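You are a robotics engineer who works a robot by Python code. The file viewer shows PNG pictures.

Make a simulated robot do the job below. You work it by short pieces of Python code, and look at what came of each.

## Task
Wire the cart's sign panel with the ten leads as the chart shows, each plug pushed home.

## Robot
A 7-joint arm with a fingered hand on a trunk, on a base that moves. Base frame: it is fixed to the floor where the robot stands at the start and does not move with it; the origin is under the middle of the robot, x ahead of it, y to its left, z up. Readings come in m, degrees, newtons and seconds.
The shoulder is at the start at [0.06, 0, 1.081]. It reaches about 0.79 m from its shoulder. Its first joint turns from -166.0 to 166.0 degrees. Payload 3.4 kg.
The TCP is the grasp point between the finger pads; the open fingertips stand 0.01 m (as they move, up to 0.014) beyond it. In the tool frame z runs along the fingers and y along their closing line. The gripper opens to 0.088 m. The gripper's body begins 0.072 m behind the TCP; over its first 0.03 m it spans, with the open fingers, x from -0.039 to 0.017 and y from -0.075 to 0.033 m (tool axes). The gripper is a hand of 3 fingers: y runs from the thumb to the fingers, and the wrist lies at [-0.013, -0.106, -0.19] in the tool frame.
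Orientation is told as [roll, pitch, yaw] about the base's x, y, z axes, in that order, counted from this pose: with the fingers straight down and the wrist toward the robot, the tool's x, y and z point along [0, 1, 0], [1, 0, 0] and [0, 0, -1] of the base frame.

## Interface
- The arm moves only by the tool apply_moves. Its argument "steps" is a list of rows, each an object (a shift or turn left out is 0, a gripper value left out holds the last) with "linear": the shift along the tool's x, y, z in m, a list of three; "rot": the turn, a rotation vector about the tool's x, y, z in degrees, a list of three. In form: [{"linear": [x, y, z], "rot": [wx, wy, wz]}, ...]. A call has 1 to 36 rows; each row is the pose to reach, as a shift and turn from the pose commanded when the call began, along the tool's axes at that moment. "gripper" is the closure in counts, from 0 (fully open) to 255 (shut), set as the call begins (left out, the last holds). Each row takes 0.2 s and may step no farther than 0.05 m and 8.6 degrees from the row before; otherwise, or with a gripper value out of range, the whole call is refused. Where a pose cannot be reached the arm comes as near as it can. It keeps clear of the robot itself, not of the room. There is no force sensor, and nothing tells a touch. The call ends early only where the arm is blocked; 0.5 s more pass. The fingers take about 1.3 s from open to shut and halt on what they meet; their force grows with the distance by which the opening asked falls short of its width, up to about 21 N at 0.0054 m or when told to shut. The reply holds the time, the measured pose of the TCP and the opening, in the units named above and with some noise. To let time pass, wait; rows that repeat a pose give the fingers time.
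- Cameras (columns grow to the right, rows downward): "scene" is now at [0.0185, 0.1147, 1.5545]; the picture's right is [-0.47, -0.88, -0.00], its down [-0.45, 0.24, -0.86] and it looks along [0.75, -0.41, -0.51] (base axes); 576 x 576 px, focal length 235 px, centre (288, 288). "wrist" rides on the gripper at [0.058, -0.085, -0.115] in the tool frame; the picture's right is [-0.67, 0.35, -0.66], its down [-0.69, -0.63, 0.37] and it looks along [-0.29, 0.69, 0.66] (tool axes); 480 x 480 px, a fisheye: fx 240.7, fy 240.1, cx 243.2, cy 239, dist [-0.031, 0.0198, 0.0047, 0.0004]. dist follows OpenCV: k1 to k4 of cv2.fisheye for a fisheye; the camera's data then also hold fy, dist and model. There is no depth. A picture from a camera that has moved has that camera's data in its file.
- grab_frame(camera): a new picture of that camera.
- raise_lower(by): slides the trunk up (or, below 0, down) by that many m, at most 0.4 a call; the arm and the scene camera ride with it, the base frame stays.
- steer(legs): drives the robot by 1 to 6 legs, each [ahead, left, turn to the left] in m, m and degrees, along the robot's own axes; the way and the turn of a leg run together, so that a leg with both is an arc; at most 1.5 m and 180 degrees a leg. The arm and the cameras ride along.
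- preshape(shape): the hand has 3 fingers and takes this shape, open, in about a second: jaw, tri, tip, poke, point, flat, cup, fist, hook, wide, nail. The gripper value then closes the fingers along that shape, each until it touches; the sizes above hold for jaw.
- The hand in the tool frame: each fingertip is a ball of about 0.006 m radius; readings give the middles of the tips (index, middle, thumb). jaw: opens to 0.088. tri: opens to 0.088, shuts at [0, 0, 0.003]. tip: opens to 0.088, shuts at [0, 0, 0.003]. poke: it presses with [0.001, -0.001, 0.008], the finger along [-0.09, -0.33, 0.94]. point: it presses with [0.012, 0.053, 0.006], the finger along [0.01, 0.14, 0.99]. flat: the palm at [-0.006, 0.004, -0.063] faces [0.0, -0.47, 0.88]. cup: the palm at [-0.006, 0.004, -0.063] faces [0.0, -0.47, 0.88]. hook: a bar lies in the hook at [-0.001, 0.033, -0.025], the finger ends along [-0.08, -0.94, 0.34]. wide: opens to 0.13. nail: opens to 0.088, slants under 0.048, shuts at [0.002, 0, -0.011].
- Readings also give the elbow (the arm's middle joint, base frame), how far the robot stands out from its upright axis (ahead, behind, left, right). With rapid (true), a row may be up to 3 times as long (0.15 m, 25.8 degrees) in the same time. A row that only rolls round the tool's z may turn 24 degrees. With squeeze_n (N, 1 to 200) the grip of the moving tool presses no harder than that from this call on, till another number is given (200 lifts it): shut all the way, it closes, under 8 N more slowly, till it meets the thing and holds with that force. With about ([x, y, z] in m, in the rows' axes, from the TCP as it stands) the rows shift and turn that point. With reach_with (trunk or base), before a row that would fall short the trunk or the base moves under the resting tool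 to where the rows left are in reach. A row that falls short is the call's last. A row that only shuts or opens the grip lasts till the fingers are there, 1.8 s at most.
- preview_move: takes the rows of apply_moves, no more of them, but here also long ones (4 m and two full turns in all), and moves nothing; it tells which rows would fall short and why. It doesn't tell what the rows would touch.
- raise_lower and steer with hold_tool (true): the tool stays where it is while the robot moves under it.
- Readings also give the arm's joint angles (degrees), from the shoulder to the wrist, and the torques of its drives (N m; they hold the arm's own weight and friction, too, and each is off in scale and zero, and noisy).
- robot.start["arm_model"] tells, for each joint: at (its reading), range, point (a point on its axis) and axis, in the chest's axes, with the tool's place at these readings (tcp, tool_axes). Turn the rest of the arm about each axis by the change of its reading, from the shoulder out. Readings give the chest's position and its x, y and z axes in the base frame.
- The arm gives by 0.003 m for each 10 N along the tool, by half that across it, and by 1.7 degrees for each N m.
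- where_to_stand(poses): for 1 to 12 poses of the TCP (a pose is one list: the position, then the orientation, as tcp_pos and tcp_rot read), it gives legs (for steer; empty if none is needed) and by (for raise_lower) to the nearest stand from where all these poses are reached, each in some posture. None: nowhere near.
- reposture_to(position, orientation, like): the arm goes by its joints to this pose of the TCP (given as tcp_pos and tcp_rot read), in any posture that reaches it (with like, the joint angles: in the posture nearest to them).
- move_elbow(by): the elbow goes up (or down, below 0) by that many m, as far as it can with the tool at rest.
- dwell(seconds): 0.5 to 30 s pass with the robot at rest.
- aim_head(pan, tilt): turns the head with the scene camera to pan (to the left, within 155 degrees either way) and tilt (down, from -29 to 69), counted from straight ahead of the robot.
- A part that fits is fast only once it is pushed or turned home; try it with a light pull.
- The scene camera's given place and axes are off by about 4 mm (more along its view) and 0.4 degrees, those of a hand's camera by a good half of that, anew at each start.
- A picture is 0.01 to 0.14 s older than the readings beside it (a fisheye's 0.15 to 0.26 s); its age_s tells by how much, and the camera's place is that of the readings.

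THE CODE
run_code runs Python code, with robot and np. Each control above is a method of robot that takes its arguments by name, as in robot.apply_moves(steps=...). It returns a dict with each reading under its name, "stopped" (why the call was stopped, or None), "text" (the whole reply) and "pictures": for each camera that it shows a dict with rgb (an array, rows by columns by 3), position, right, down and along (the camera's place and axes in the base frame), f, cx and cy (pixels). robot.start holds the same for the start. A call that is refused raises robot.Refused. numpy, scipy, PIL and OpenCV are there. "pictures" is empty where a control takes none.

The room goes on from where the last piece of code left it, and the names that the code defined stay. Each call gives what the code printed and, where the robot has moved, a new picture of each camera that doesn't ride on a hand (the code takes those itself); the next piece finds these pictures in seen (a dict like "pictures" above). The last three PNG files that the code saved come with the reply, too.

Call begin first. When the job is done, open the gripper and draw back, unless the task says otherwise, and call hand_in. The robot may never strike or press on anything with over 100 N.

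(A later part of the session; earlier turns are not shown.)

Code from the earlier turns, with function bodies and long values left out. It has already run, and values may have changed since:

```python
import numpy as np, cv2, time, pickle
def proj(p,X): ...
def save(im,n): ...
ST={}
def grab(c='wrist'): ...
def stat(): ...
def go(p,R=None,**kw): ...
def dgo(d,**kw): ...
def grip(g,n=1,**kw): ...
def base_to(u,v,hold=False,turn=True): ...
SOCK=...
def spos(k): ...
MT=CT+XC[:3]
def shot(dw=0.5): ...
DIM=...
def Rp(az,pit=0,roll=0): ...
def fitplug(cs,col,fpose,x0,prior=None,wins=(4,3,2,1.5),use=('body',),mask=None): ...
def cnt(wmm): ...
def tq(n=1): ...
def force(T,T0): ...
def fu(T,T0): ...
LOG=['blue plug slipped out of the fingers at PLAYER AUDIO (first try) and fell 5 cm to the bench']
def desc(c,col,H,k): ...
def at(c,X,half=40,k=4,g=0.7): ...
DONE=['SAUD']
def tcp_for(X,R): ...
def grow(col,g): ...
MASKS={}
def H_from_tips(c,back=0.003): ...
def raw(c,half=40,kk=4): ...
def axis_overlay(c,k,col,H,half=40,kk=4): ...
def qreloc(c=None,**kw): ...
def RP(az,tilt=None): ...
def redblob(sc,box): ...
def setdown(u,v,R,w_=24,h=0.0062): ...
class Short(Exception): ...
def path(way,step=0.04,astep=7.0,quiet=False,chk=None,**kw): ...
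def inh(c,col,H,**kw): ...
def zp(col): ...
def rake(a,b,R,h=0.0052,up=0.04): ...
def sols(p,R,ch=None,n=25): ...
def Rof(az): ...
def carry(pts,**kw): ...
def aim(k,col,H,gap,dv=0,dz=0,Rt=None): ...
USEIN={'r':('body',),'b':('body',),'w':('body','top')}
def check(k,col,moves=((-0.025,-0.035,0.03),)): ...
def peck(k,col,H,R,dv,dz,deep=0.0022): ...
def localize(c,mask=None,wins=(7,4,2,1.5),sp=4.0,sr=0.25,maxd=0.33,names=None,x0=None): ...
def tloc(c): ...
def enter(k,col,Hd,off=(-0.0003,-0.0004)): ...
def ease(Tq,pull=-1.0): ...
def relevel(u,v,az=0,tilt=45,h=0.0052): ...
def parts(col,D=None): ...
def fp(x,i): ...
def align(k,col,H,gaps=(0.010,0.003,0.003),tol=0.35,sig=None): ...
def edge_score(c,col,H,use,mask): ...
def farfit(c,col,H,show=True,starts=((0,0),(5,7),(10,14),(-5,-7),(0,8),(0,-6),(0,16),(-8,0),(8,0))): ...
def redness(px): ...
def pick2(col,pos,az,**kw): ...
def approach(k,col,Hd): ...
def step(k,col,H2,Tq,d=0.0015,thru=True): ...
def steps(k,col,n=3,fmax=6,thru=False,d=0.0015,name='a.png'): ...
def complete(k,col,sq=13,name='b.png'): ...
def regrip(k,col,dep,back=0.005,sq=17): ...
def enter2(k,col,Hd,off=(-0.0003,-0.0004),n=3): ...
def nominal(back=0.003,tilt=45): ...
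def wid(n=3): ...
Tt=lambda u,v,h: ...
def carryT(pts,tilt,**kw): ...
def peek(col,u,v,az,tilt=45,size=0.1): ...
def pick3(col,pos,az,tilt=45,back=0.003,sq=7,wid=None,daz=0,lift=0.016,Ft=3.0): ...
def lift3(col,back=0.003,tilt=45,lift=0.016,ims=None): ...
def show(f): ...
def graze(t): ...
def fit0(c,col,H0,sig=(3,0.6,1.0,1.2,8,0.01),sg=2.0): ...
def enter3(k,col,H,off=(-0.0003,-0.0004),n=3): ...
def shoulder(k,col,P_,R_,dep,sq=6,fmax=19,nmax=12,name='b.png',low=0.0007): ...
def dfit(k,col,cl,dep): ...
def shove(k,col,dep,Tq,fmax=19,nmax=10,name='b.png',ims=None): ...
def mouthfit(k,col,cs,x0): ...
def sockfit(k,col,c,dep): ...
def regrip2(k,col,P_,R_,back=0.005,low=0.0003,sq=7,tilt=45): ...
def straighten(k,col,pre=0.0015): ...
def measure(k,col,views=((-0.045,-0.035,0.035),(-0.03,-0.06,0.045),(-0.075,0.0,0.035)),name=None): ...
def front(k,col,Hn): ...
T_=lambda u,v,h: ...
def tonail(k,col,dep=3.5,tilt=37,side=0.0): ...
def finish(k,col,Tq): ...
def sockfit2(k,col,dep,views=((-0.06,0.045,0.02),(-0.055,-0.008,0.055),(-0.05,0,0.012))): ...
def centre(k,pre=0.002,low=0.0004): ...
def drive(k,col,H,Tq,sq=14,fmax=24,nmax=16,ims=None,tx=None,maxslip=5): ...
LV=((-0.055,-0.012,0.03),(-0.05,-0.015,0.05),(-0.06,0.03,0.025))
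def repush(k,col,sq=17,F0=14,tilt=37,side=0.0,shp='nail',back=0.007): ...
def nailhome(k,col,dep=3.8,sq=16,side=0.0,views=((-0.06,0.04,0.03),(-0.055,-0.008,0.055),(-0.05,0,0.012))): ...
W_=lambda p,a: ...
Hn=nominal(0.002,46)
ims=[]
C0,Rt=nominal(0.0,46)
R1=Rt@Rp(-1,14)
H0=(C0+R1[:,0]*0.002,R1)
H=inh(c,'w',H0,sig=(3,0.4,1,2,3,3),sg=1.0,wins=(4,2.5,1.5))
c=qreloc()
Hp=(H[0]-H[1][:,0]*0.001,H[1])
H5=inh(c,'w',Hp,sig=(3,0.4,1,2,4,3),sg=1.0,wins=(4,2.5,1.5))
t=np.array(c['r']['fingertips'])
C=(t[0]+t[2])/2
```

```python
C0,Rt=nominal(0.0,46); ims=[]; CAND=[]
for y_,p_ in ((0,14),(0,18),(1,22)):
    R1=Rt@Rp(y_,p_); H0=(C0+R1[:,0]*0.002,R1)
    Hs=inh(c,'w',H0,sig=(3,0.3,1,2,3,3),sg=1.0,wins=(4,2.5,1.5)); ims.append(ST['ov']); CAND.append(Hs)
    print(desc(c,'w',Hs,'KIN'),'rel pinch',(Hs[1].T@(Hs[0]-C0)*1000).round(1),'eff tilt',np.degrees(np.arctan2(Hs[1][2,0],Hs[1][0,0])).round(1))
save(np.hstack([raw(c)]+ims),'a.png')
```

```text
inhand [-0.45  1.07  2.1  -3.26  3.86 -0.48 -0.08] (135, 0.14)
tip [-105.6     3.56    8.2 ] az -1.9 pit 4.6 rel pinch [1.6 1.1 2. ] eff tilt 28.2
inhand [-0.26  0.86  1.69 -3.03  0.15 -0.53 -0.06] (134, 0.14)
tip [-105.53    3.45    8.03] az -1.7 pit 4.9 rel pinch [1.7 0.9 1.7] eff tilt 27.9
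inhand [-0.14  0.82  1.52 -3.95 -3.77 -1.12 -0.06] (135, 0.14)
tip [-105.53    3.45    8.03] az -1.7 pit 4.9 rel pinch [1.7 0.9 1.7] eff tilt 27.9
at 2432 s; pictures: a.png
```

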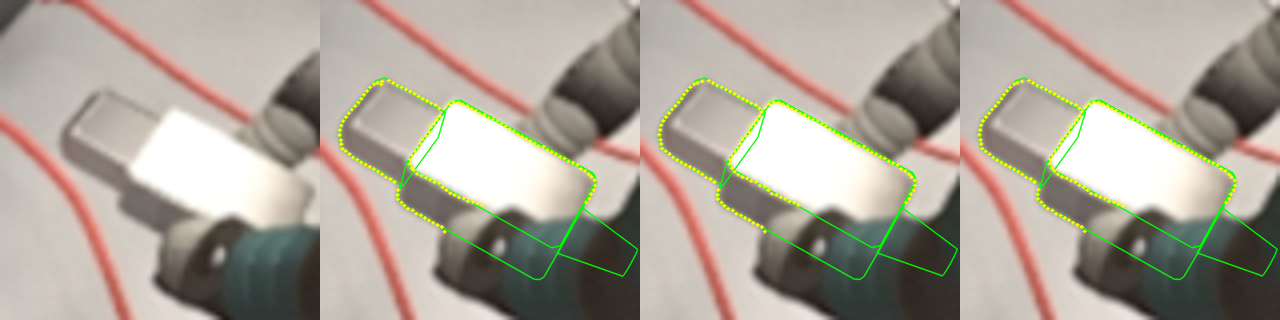

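```python
Hs=CAND[1]; ray=Hs[0]-MT; ray/=np.linalg.norm(ray); yy=Hs[1][:,1]@(Hs[0]-C0); Hf=(Hs[0]-ray*yy/(Hs[1][:,1]@ray),Hs[1]); print((Hf[1].T@(Hf[0]-C0)*1000).round(1))
graze(0.17); k='KIN'
p,R=aim(k,'w',Hf,0.06); go(p,R,quiet=True,step=0.012,astep=3); c=qreloc()
Hc=inh(c,'w',Hf,sig=(2,0.2,1,2,3,3),sg=1.0,wins=(3,2,1.5)); im0=np.vstack([raw(c),ST['ov']])
for gap in (0.02,0.008,0.003,0.003):
    go(aim(k,'w',Hf,gap,Rt=R)[0],R,quiet=True,step=0.01); c=qreloc(); print(gap,desc(c,'w',Hf,k),ST['lq'])
save(np.hstack([im0,np.vstack([raw(c),axis_overlay(c,k,'w',Hf)])]),'a.png')
```

```text
[1.8 0.  0.3]
inhand [ 0.15  0.05 -0.06 -0.27  0.49  0.96  0.03] (133, 0.13)
0.02 tip [-20.49   0.58   0.25] az -0.1 pit 0.1 ({'PPOW': 23, 'FB1': 38, 'FB2': 35, 'FB3': 14, 'FB4': 26, 'KLINK': 44, 'KIN': 44, 'GLINK': 32, 'GIN': 34}, 0.15)
0.008 tip [-8.12  1.01 -0.46] az 0.3 pit -0.2 ({'PPOW': 24, 'FB1': 37, 'FB2': 30, 'FB3': 8, 'KLINK': 44, 'KIN': 44, 'GLINK': 32}, 0.18)
0.003 tip [-3.05 -1.08  0.17] az -0.1 pit -0.2 ({'FB1': 34, 'KLINK': 44, 'KIN': 43, 'GLINK': 32}, 0.15)
0.003 tip [-2.91  0.47  0.03] az -0.2 pit 0.3 ({'PPOW': 21, 'FB1': 33, 'FB2': 25, 'KLINK': 44, 'KIN': 43, 'GLINK': 31}, 0.14)
at 2439 s; pictures: scene, a.png
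```

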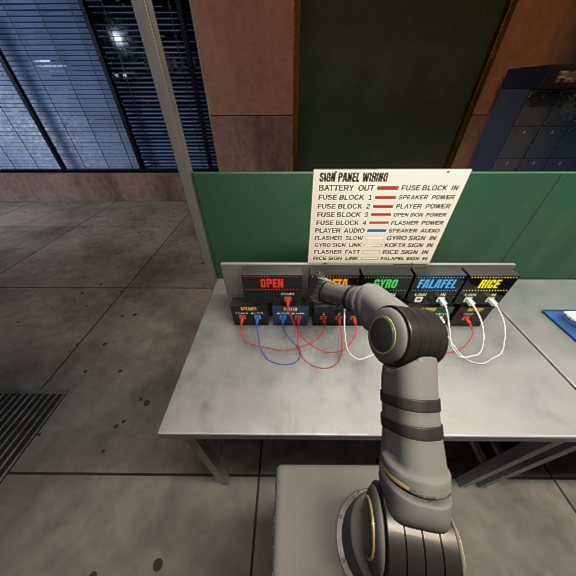

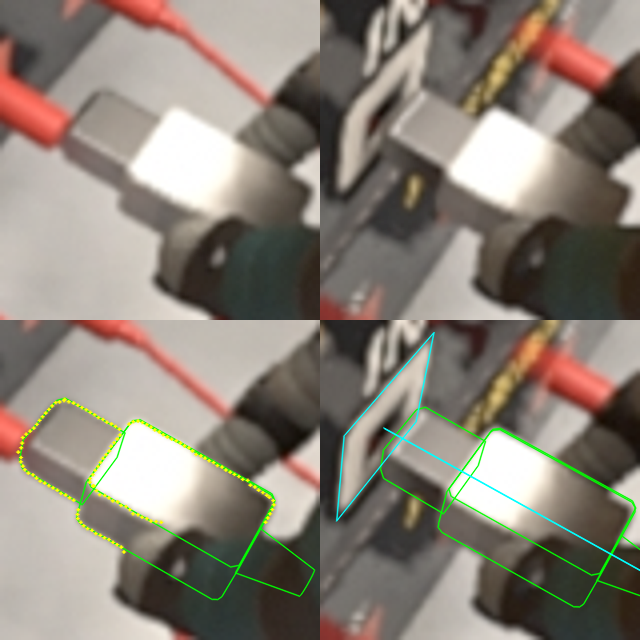

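```python
go(aim(k,'w',Hf,0.0015,-0.0003,-0.0003,Rt=R)[0],R,quiet=True); Tq=tq(2); ST['tx']=None; ims=[]
ST['E']=dict(H=Hf,H2=Hf,Tq=Tq,R=R)
for d in (0.003,0.0018,0.0018,0.0018):
    dgo([d,0,0],quiet=True,step=0.002); f3=force(tq(),Tq); F=fu(tq(),Tq); c=shot(); cl=tloc(c)
    print('F %.1f'%F,f3.round(1),desc(cl,'w',Hf,k),cl['position'][0].round(4)); ims.append(np.vstack([raw(cl),axis_overlay(cl,k,'w',Hf)]))
    if F>4.8: break
save(np.hstack(ims),'a.png')
```

```text
F 0.3 [ 0.3 -0.1  0.2] tip [ 1.64 -0.53 -0.71] az 0.4 pit -0.1 0.8267
F 1.6 [ 1.6 -0.   0.1] tip [ 2.89 -0.55 -0.24] az 0.4 pit -0.1 0.828
F 3.3 [3.1 0.2 0.3] tip [ 4.25 -0.07  0.04] az 0.4 pit -0.1 0.8293
F 4.2 [4.  0.1 0.3] tip [ 5.59 -0.76  0.58] az 0.4 pit -0.1 0.8307
at 2446 s; pictures: scene, a.png
```

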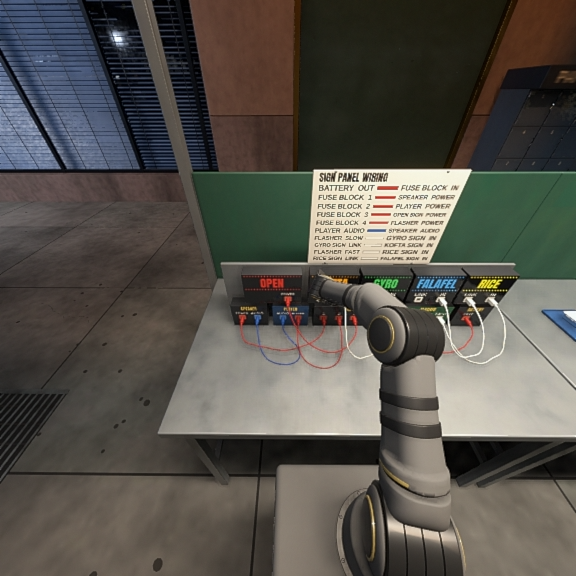

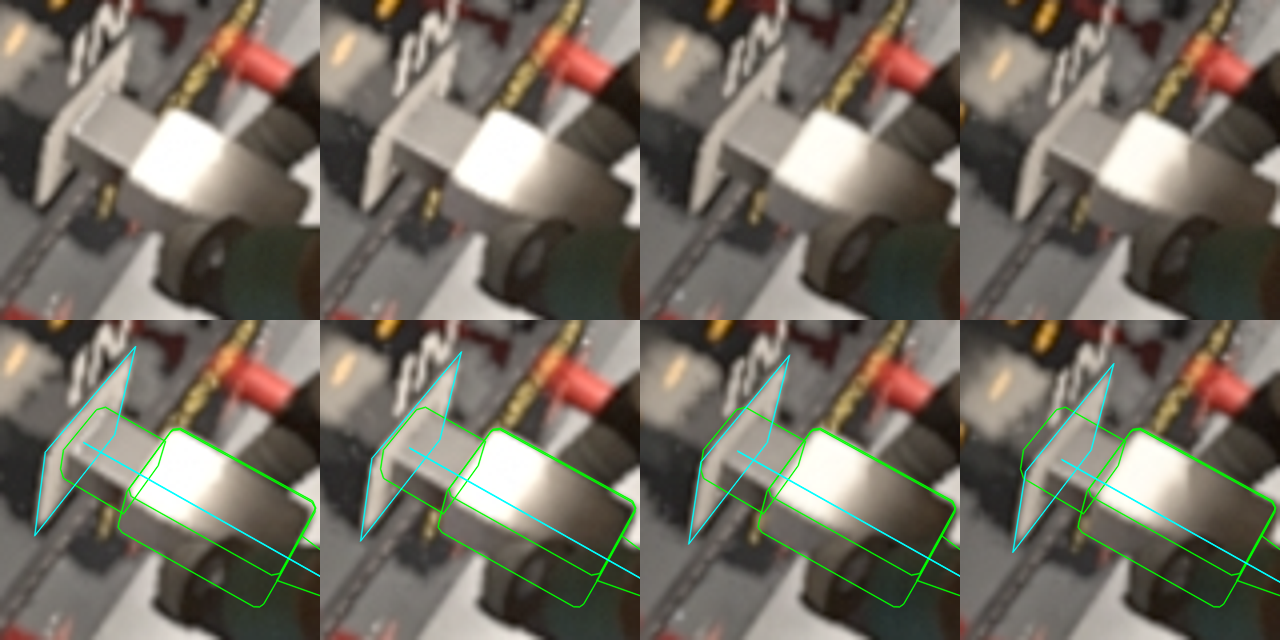

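```python
for d in (0.002,0.002,0.0015):
    dgo([d,0,0],quiet=True,step=0.002); F=fu(tq(),Tq); c=shot(); cl=tloc(c)
    print('F %.1f'%F,desc(cl,'w',Hf,k),cl['position'][0].round(4))
    if F>7.5: break
ease(Tq,pull=1.5); grip(cnt(23)); S=spos(k); R=RP(0,45)
dgo([-0.012,0,0.008],quiet=True,step=0.006)
go(tcp_for(S+[-0.047,0,0.02],R),R,quiet=True,step=0.008,astep=3)
P_,R_,x=sockfit2(k,'w',6.5,((-0.06,0.04,0.03),(-0.055,-0.008,0.055),(-0.052,0,0.016))); save(ST['ov'],'a.png')
```

```text
F 3.5 tip [ 7.49 -0.25  0.66] az 0.4 pit -0.1 0.8326
F 5.7 tip [ 8.47 -0.51  0.88] az 0.4 pit -0.1 0.8335
F 8.0 tip [ 9.65 -0.38  0.81] az 0.3 pit -0.1 0.8349
ease [7.7, 4.2, 2.6, -1.6]
sockfit2 depth 7.7 az 1.2 pit 1.7 (339, 0.15)
at 2461 s; pictures: scene, a.png
```

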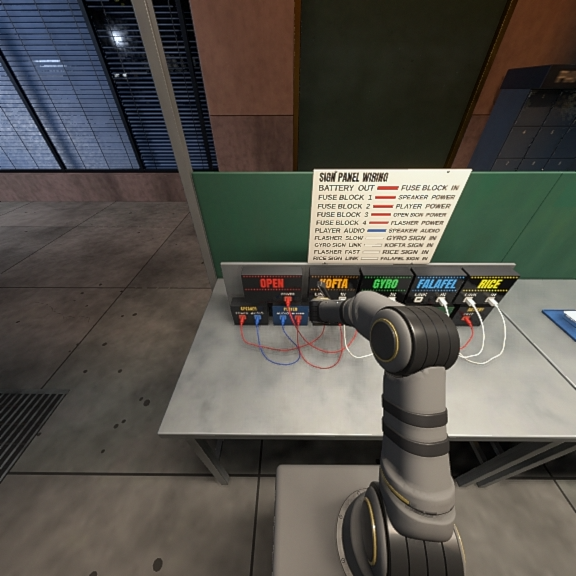

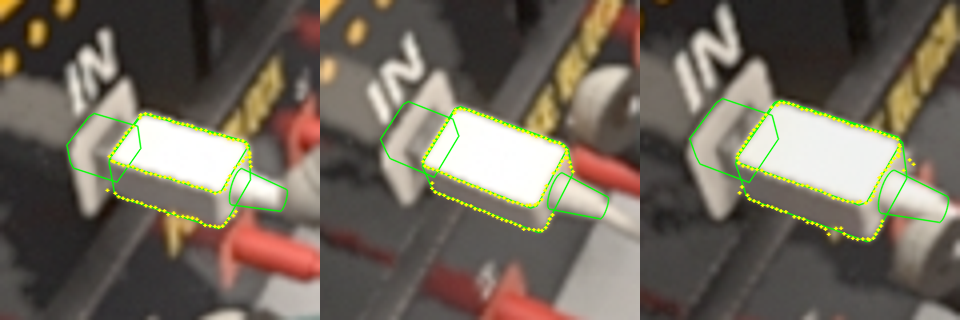

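```python
graze(0.19); ST['chk']=(-0.028,-0.025,0.03)
im2=regrip2('KIN','w',P_,R_,tilt=45,back=0.005,low=0.0003); save(im2,'a.png')
centre('KIN',low=0.0003); print(complete('KIN','w',sq=17)); graze(0.3); print(len(DONE),DONE)
```

```text
regrip [ 0.4 -0.6  0.5] [[-0.0001, 0.0118, 0.0032], [-0.0001, -0.0123, 0.0025]] 0.0112 tip [ 7.71 -0.23  0.17] az 1.3 pit 0.8 [ 0.2 -0.5  0.5  0.2 -0.6]
centre [1.1 1.5] [2.7 0.2 1.2]
drive start F 3.8 tip [7.76 0.38 0.82] az 3.2 pit 0.1 w 0.0112 0.0105
depth,F,slip,w,Fv,Fz [(8.0, 6.4, -0.4, 10.5, -0.8, 0.5), (8.0, 10.0, -0.9, 10.7, -0.1, 2.4), (8.4, 14.6, -1.3, 10.7, -0.9, 2.0), (9.3, 16.6, -1.4, 10.7, -0.0, 2.2), (9.3, 18.9, -1.6, 10.6, 0.0, 3.2), (12.2, 18.4, -2.8, 11.0, -2.2, 4.2), (12.1, 15.5, -3.9, 11.0, -0.1, 2.5), (12.4, 18.2, -3.7, 11.0, -0.2, 2.7), (13.0, 17.7, -5.0, 10.9, -2.2, 2.4)] tip [13.02  0.84  0.11] az 3.7 pit 0.7
step F 16.8 tip [12.34  0.4   0.22] az 4.7 pit 0.9 slip -7.0 give [-7.2 -0.5  0.6] 0.011
ease [15.5, 12.9, 10.2, 8.2, 5.4, 3.6, 3.4, 0.4, -0.1]
CHECK KIN front beyond face mm -0.24 az 4.5 pit 2.8 g 0.20 (129, 0.24)
True
20 ['SAUD', 'PAUD', 'SLOW', 'BAT', 'FBIN', 'FAST', 'RIN', 'FPOW', 'FB1', 'SPOW', 'GIN', 'FB2', 'FB4', 'RLINK', 'FIN', 'PPOW', 'FB3', 'OPOW', 'GLINK', 'KIN']
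at 2490 s; pictures: scene, a.png, b.png
```

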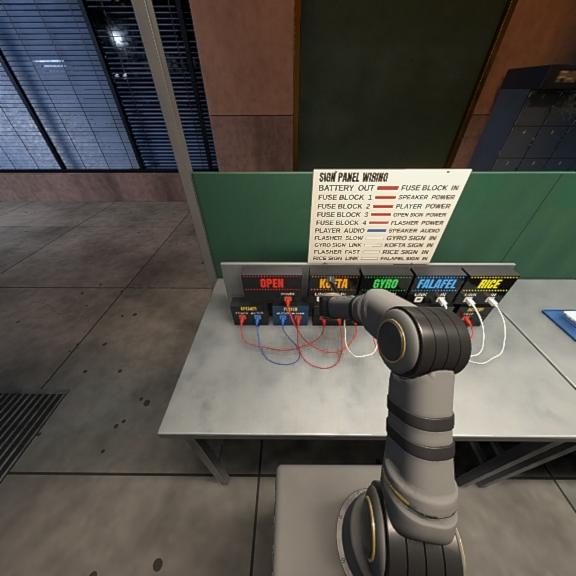

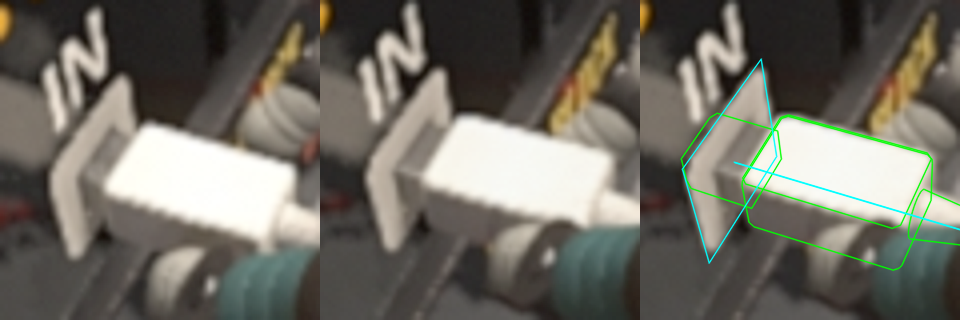

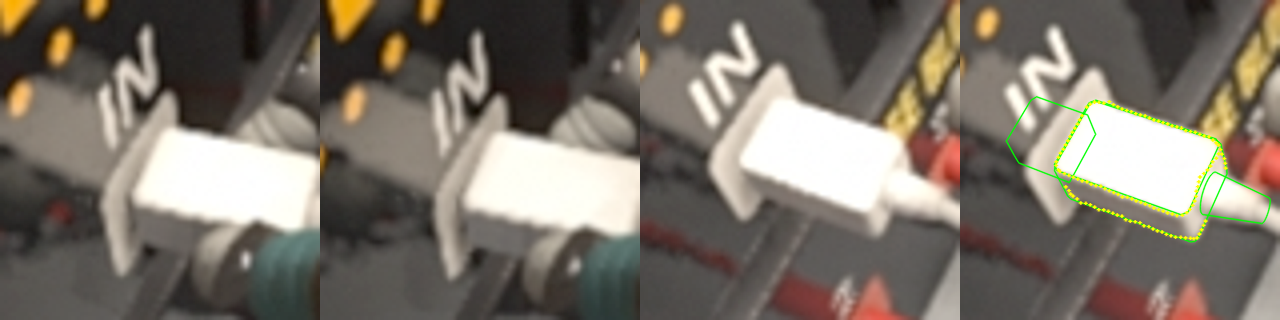

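```python
graze(0.19); im1=measure('KIN','w',views=LV)
S=spos('KIN'); R=RP(0,45)
go(tcp_for(S+[-0.055,0,0.03],R),R,quiet=True,step=0.02); qreloc()
im2=regrip2('KIN','w',S-[0.0143,0.0005,0.0003],np.eye(3),tilt=45,back=0.005,low=0.0003); E=ST['E']
dgo([0.002,0.0006,0],quiet=True); grip(255,squeeze_n=17,n=2); L=[]
for i in range(8):
    dgo([0.0014,0.0001,0],quiet=True); T=tq(); f3=force(T,E['Tq']); F=fu(T,E['Tq']); L.append((round(float(F),1),round(float(f3[1]),1),round(float(f3[2]),1)))
    if F>15: break
print(L); ease(E['Tq'],pull=3.0); grip(cnt(23)); dgo([-0.012,0,0.02],quiet=True,step=0.012)
im3=measure('KIN','w',views=LV); graze(0.3); save(np.vstack([im1,im3]),'a.png')
```

```text
MEASURE KIN front beyond face -0.75 az 4.5 pit 1.7 g 0.20 (341, 0.27) [-0.75, -0.74, -0.55]
regrip [0.  1.  1.3] [[0.001, 0.0108, 0.0044], [-0.0004, -0.014, 0.0028]] 0.0116 tip [12.38  0.    0.14] az 1.2 pit 0.5 [-0.9  0.1  0.1  1.1  0.5]
[(9.7, 2.3, 3.1), (10.7, 1.2, 1.5), (13.7, 2.2, 3.7), (15.9, 1.2, 2.7)]
ease [14.2, 12.5, 9.9, 7.6, 5.0, 1.3]
MEASURE KIN front beyond face -0.62 az 0.3 pit -0.6 g 0.18 (339, 0.18) [-0.51, -0.55, -0.35]
at 2519 s; pictures: scene, a.png
```

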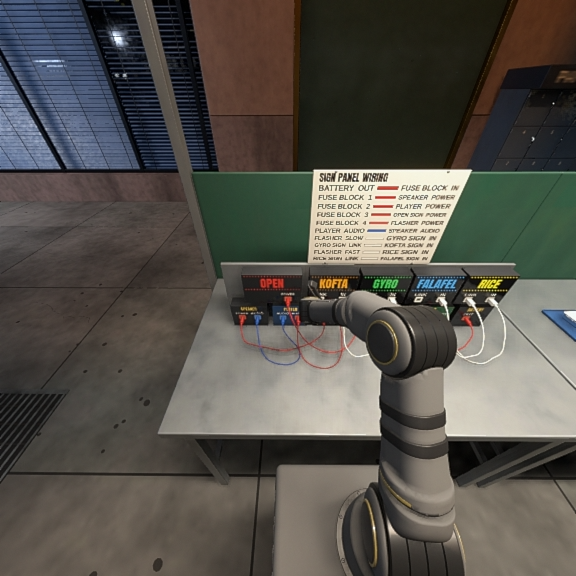

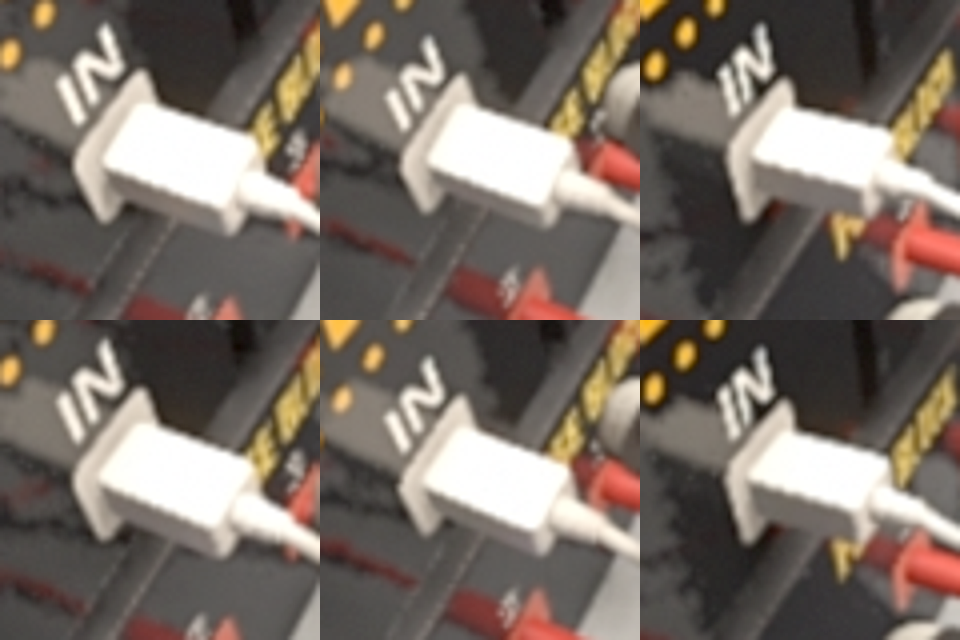

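```python
graze(0.25); R=RP(0,45); SCAN=[]
go((0.77,-0.13,1.01),R,quiet=True)
for bv,vs in ((0.08,(0.20,0.12,0.04,-0.04)),(-0.22,(-0.12,-0.20,-0.28,-0.36)),(-0.52,(-0.44,-0.52,-0.60,-0.68))):
    go((0.74,ST['cp'][1],1.02),R,quiet=True); base_to(0.2,bv)
    for i,v in enumerate(vs):
        go((0.785,v,1.0),R,quiet=True)
        if i==0: qreloc(wins=(14,10,6,4,2,1.5))
        SCAN.append(qreloc())
graze(0.3)
tiles=[]; RES={}
import cv2
for k in sorted(DONE,key=lambda k:(spos(k)[2],-spos(k)[1])):
    S=spos(k); col=SOCK[k][2]; hl=DIM[col]['L']/2
    V=sorted([c for c in SCAN if -0.02<c['position'][1]-S[1]<0.2],key=lambda c:abs(c['position'][1]-S[1]-0.07))[:2]
    fp=lambda x,i:(S+np.array([x[0]/1000,0,0])-Rp(x[1],x[2])[:,0]*hl,Rp(x[1],x[2]),grow(col,x[3]))
    try:
        x,Es,q=fitplug(V,col,fp,np.zeros(4),prior=lambda y:np.array([0.01*y[0],0.2*y[1],0.2*y[2],y[3]/0.2]),wins=(4,2.5,1.5),mask=MASKS[('tip','open')],use=USEIN[col])
        RES[k]=x; print(k,col,'front %.2f az %.1f pit %.1f'%tuple(x[:3]),q)
    except Exception as e: print(k,'fit failed',e)
    t=np.ascontiguousarray(at(V[0],S-[0.008,0,0],half=26,k=5)); cv2.putText(t,k,(4,20),cv2.FONT_HERSHEY_SIMPLEX,0.7,(0,255,0),2); tiles.append(t)
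save(np.vstack([np.hstack(tiles[i:i+5]) for i in range(0,20,5)]),'a.png')
```

```text
base [0.199  0.0802 0.4   ]
base [ 0.2035 -0.2214  0.    ]
base [ 0.2013 -0.5185  0.1   ]
SPOW r front 4.20 az 0.3 pit 1.3 (57, 0.15)
SAUD b front 0.24 az 0.3 pit -0.5 (86, 0.11)
PAUD b front -0.03 az 0.1 pit -1.0 (64, 0.13)
PPOW r front 4.16 az -0.7 pit 0.5 (49, 0.15)
FB1 r front 4.65 az -0.6 pit 0.3 (42, 0.29)
FB2 r front 4.76 az -0.3 pit 0.7 (53, 0.28)
FB3 r front 2.97 az -0.1 pit -0.8 (56, 0.19)
FB4 r front -0.05 az -0.7 pit 0.5 (62, 0.14)
FBIN r front 5.76 az 1.3 pit -6.9 (38, 0.27)
FPOW r front 0.73 az -0.3 pit -0.8 (61, 0.09)
SLOW w front -1.09 az -0.4 pit -0.2 (122, 0.1)
FAST w front -0.77 az 0.1 pit 1.0 (143, 0.2)
BAT r front 4.46 az -1.9 pit -3.2 (43, 0.17)
OPOW r front -0.62 az 0.8 pit 2.4 (63, 0.22)
KIN w front -0.84 az -0.6 pit -1.2 (206, 0.22)
GLINK w front -1.02 az 0.1 pit -0.1 (198, 0.17)
GIN w front -0.47 az 1.3 pit 1.0 (196, 0.22)
FIN w front -0.66 az -0.0 pit 0.4 (203, 0.22)
RLINK w front -0.70 az -0.2 pit 0.5 (217, 0.17)
RIN w front -0.65 az -0.4 pit -0.9 (173, 0.18)
at 2552 s; pictures: scene, a.png
```

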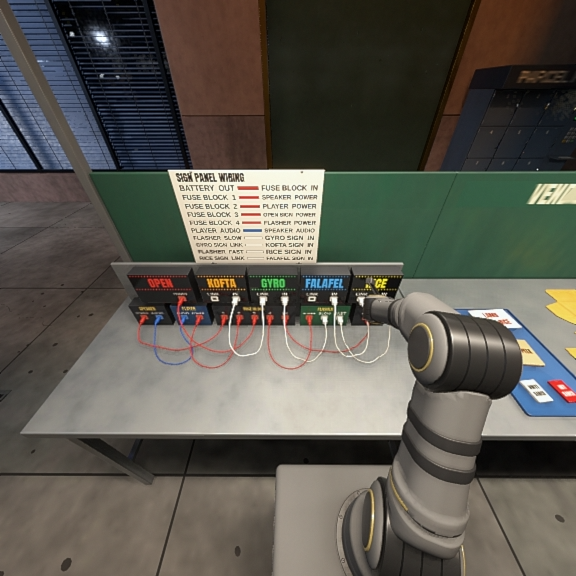

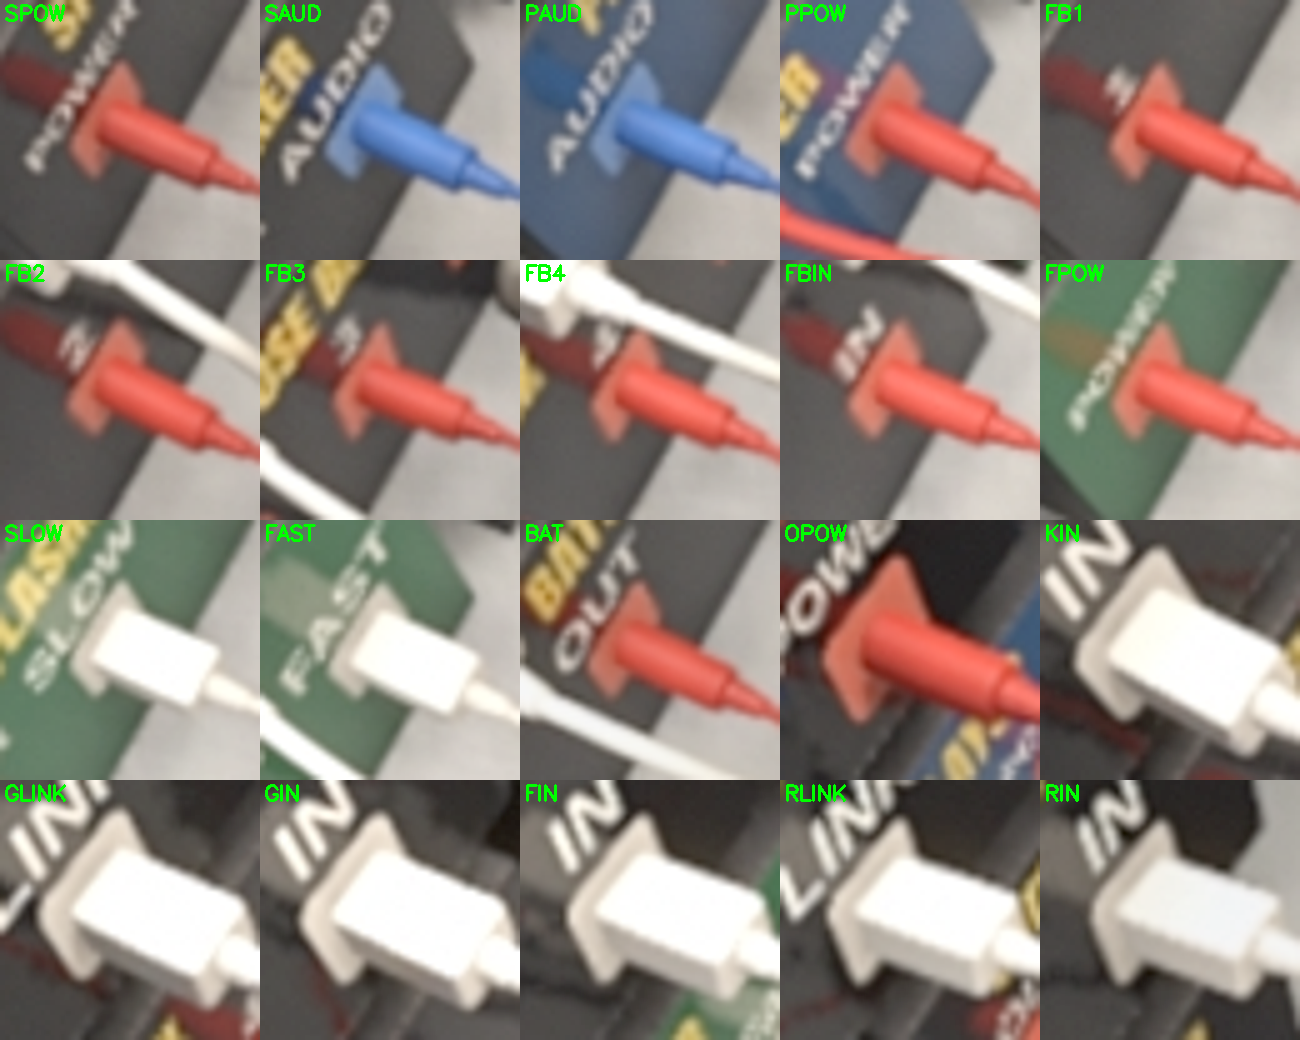

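```python
for k in [k for k in DONE if SOCK[k][2]=='r']:
    S=spos(k); col='r'; hl=DIM[col]['L']/2
    V=sorted([c for c in SCAN if -0.02<c['position'][1]-S[1]<0.2],key=lambda c:abs(c['position'][1]-S[1]-0.07))[:2]
    fp=lambda x,i:(S+np.array([x[0]/1000,0,0])-Rp(x[1],x[2])[:,0]*hl,Rp(x[1],x[2]),grow(col,x[3]))
    x,Es,q=fitplug(V,col,fp,np.array([-0.5,0,0,0]),prior=lambda y:np.array([0.01*y[0],0.2*y[1],0.2*y[2],y[3]/0.2]),wins=(1.5,1.2),mask=MASKS[('tip','open')],use=USEIN[col])
    print(k,'%.1f'%x[0],q[0],end='; ')
go((0.70,-0.62,1.05),RP(0),quiet=True)
base_to(0.05,-0.35)
OV=[]
for v in (-0.50,-0.22):
    go((0.56,v,1.04),RP(50),quiet=True); OV.append(shot())
base_to(0.05,-0.05); go((0.56,0.02,1.04),RP(50),quiet=True); OV.append(shot())
import cv2
def persp(c,tgt,f=520,W_=640,H_=520):
    z=np.array(tgt)-c['position']; z/=np.linalg.norm(z); x=np.cross(z,[0,0,1]); x/=np.linalg.norm(x); y=np.cross(z,x)
    X,Y=np.meshgrid(np.arange(W_)-W_/2,np.arange(H_)-H_/2); P=c['position']+(X[...,None]*x+Y[...,None]*y+f*z)*0.001
    q=proj(c,P.reshape(-1,3)).reshape(H_,W_,2).astype(np.float32); return cv2.remap(c['rgb'],q[...,0],q[...,1],cv2.INTER_CUBIC)
save(np.hstack([persp(OV[2],(0.82,0.0,0.9)),persp(OV[1],(0.82,-0.26,0.9)),persp(OV[0],(0.82,-0.55,0.9))]),'a.png')
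save(persp(OV[1],(0.92,-0.22,1.17),f=640,W_=800,H_=520),'b.png')
```

```text
BAT 0.5 39; FBIN 0.0 42; FPOW 0.5 62; FB1 2.3 41; SPOW 0.1 57; FB2 0.2 55; FB4 -0.1 64; PPOW 0.7 51; FB3 0.1 61; OPOW -0.6 63; base [ 0.0494 -0.3508  0.2   ]
base [ 0.0506 -0.0461  0.1   ]
at 2564 s; pictures: scene, a.png, b.png
```

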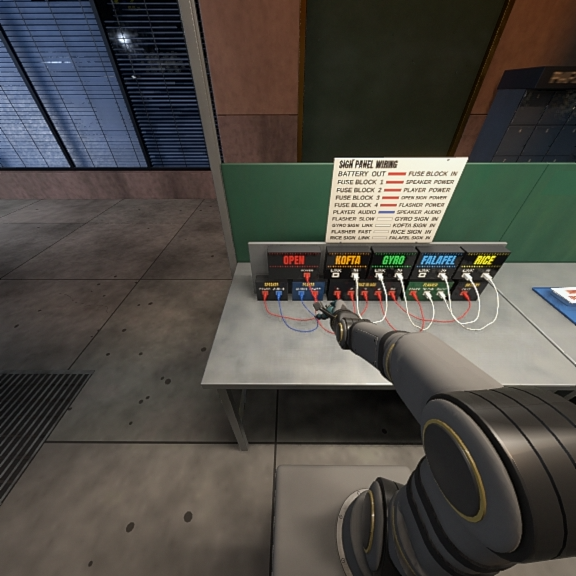

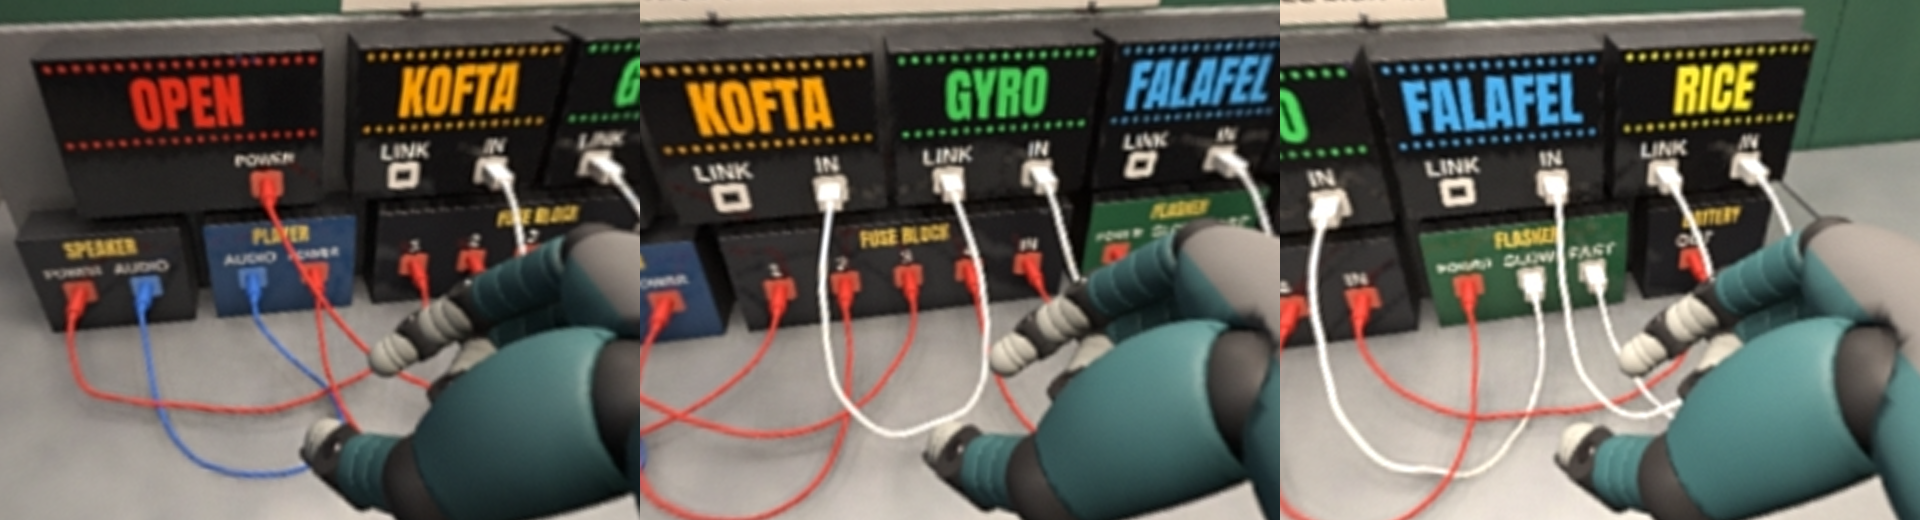

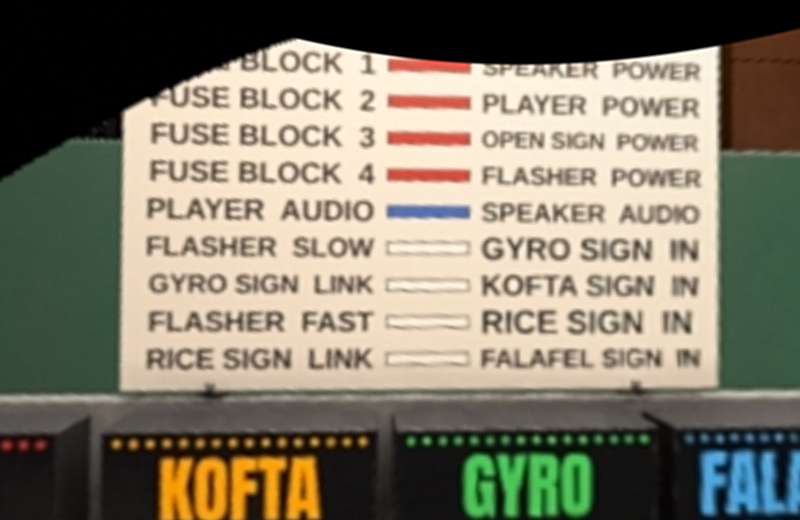

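```python
go((0.55,-0.05,1.08),RP(20),quiet=True); grip(0,squeeze_n=200)
base_to(0.0,-0.30); robot.dwell(seconds=4); stat()
s=grab('scene'); print(LOG)
from PIL import Image
im=Image.fromarray(s['rgb']).crop((130,140,576,400)).resize((1338,780),Image.BICUBIC); im.save('a.png')
```

```text
base [-0.0017 -0.3066  0.    ]
t 2572.9 p [ 0.5003 -0.3023  1.0809] err mm [0. 0. 0.] aerr [0. 0. 0.] w 0.081 q [44.2, -14.6, 50.5, 131.9, 112.3, -21.4, -26.8]
['blue plug slipped out of the fingers at PLAYER AUDIO (first try) and fell 5 cm to the bench', 'a red plug was let go about 2 cm over the bench when the arm met a joint limit', 'a red lead slipped from the pinch while hanging and fell about 0.5 m onto the bench', 'red plug (red4) was squeezed out of the pinch at FLASHER POWER and fell 4 cm to the bench']
at 2577 s; pictures: scene, a.png
```

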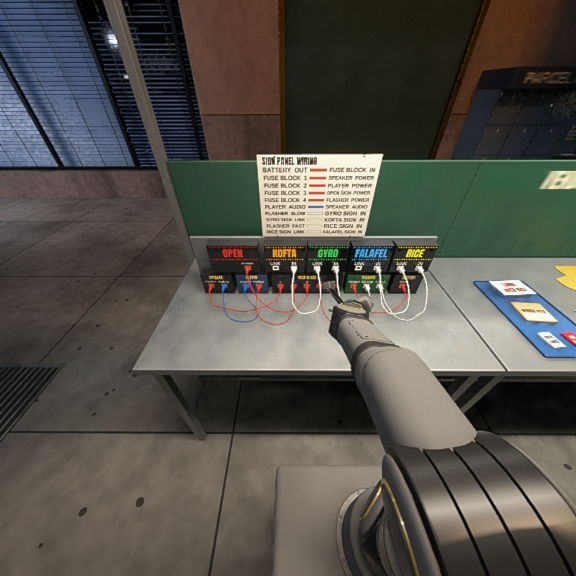

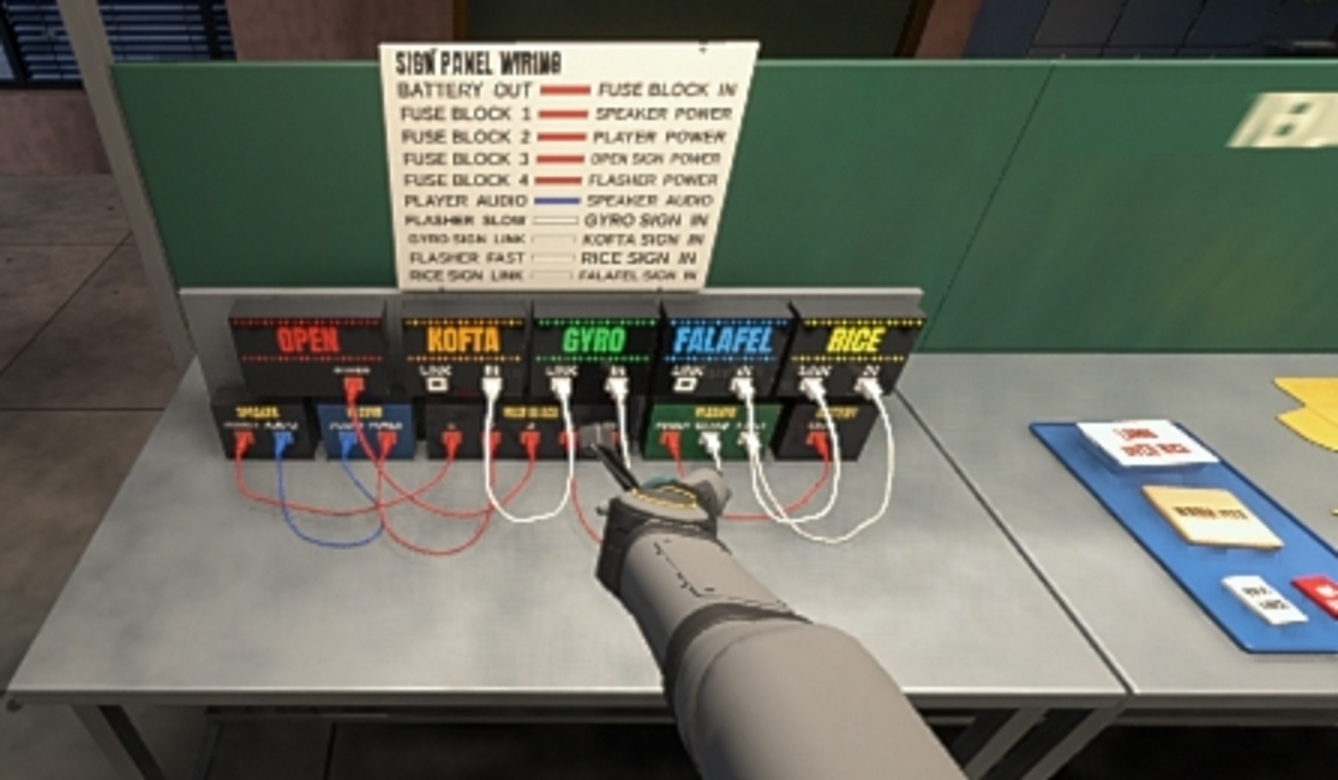

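```python
from PIL import Image
r = robot.grab_frame(camera="scene")
p = r["pictures"]["scene"]
Image.fromarray(p["rgb"]).resize((1152,1152), Image.LANCZOS).save("final_scene.png")
r2 = robot.grab_frame(camera="wrist")
Image.fromarray(r2["pictures"]["wrist"]["rgb"]).resize((960,960), Image.LANCZOS).save("final_wrist.png")
print(r["text"][:1500])
```

```text
taken
at 2580 s; pictures: final_scene.png, final_wrist.png
```

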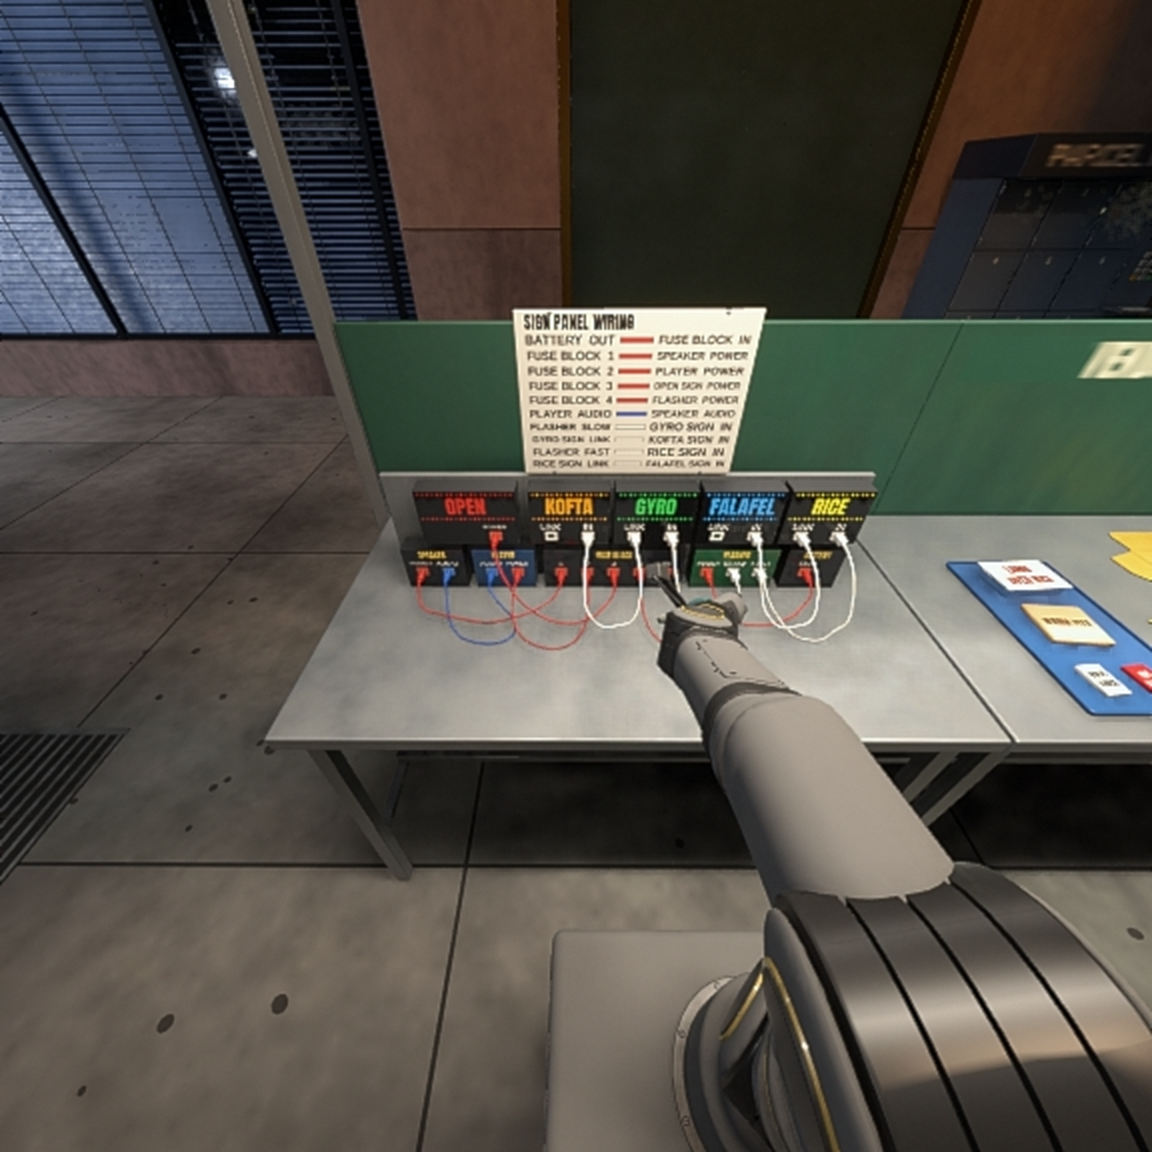

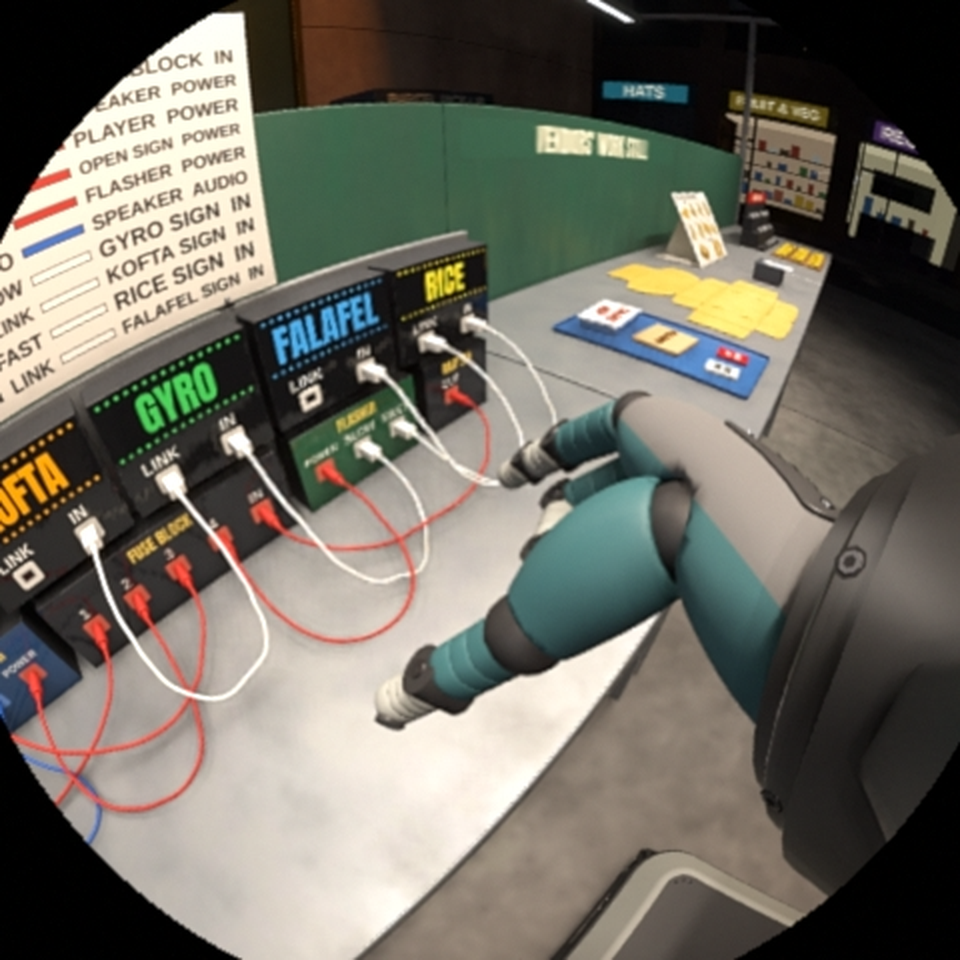

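Request:
hand_in()

```text
Handed in.
```

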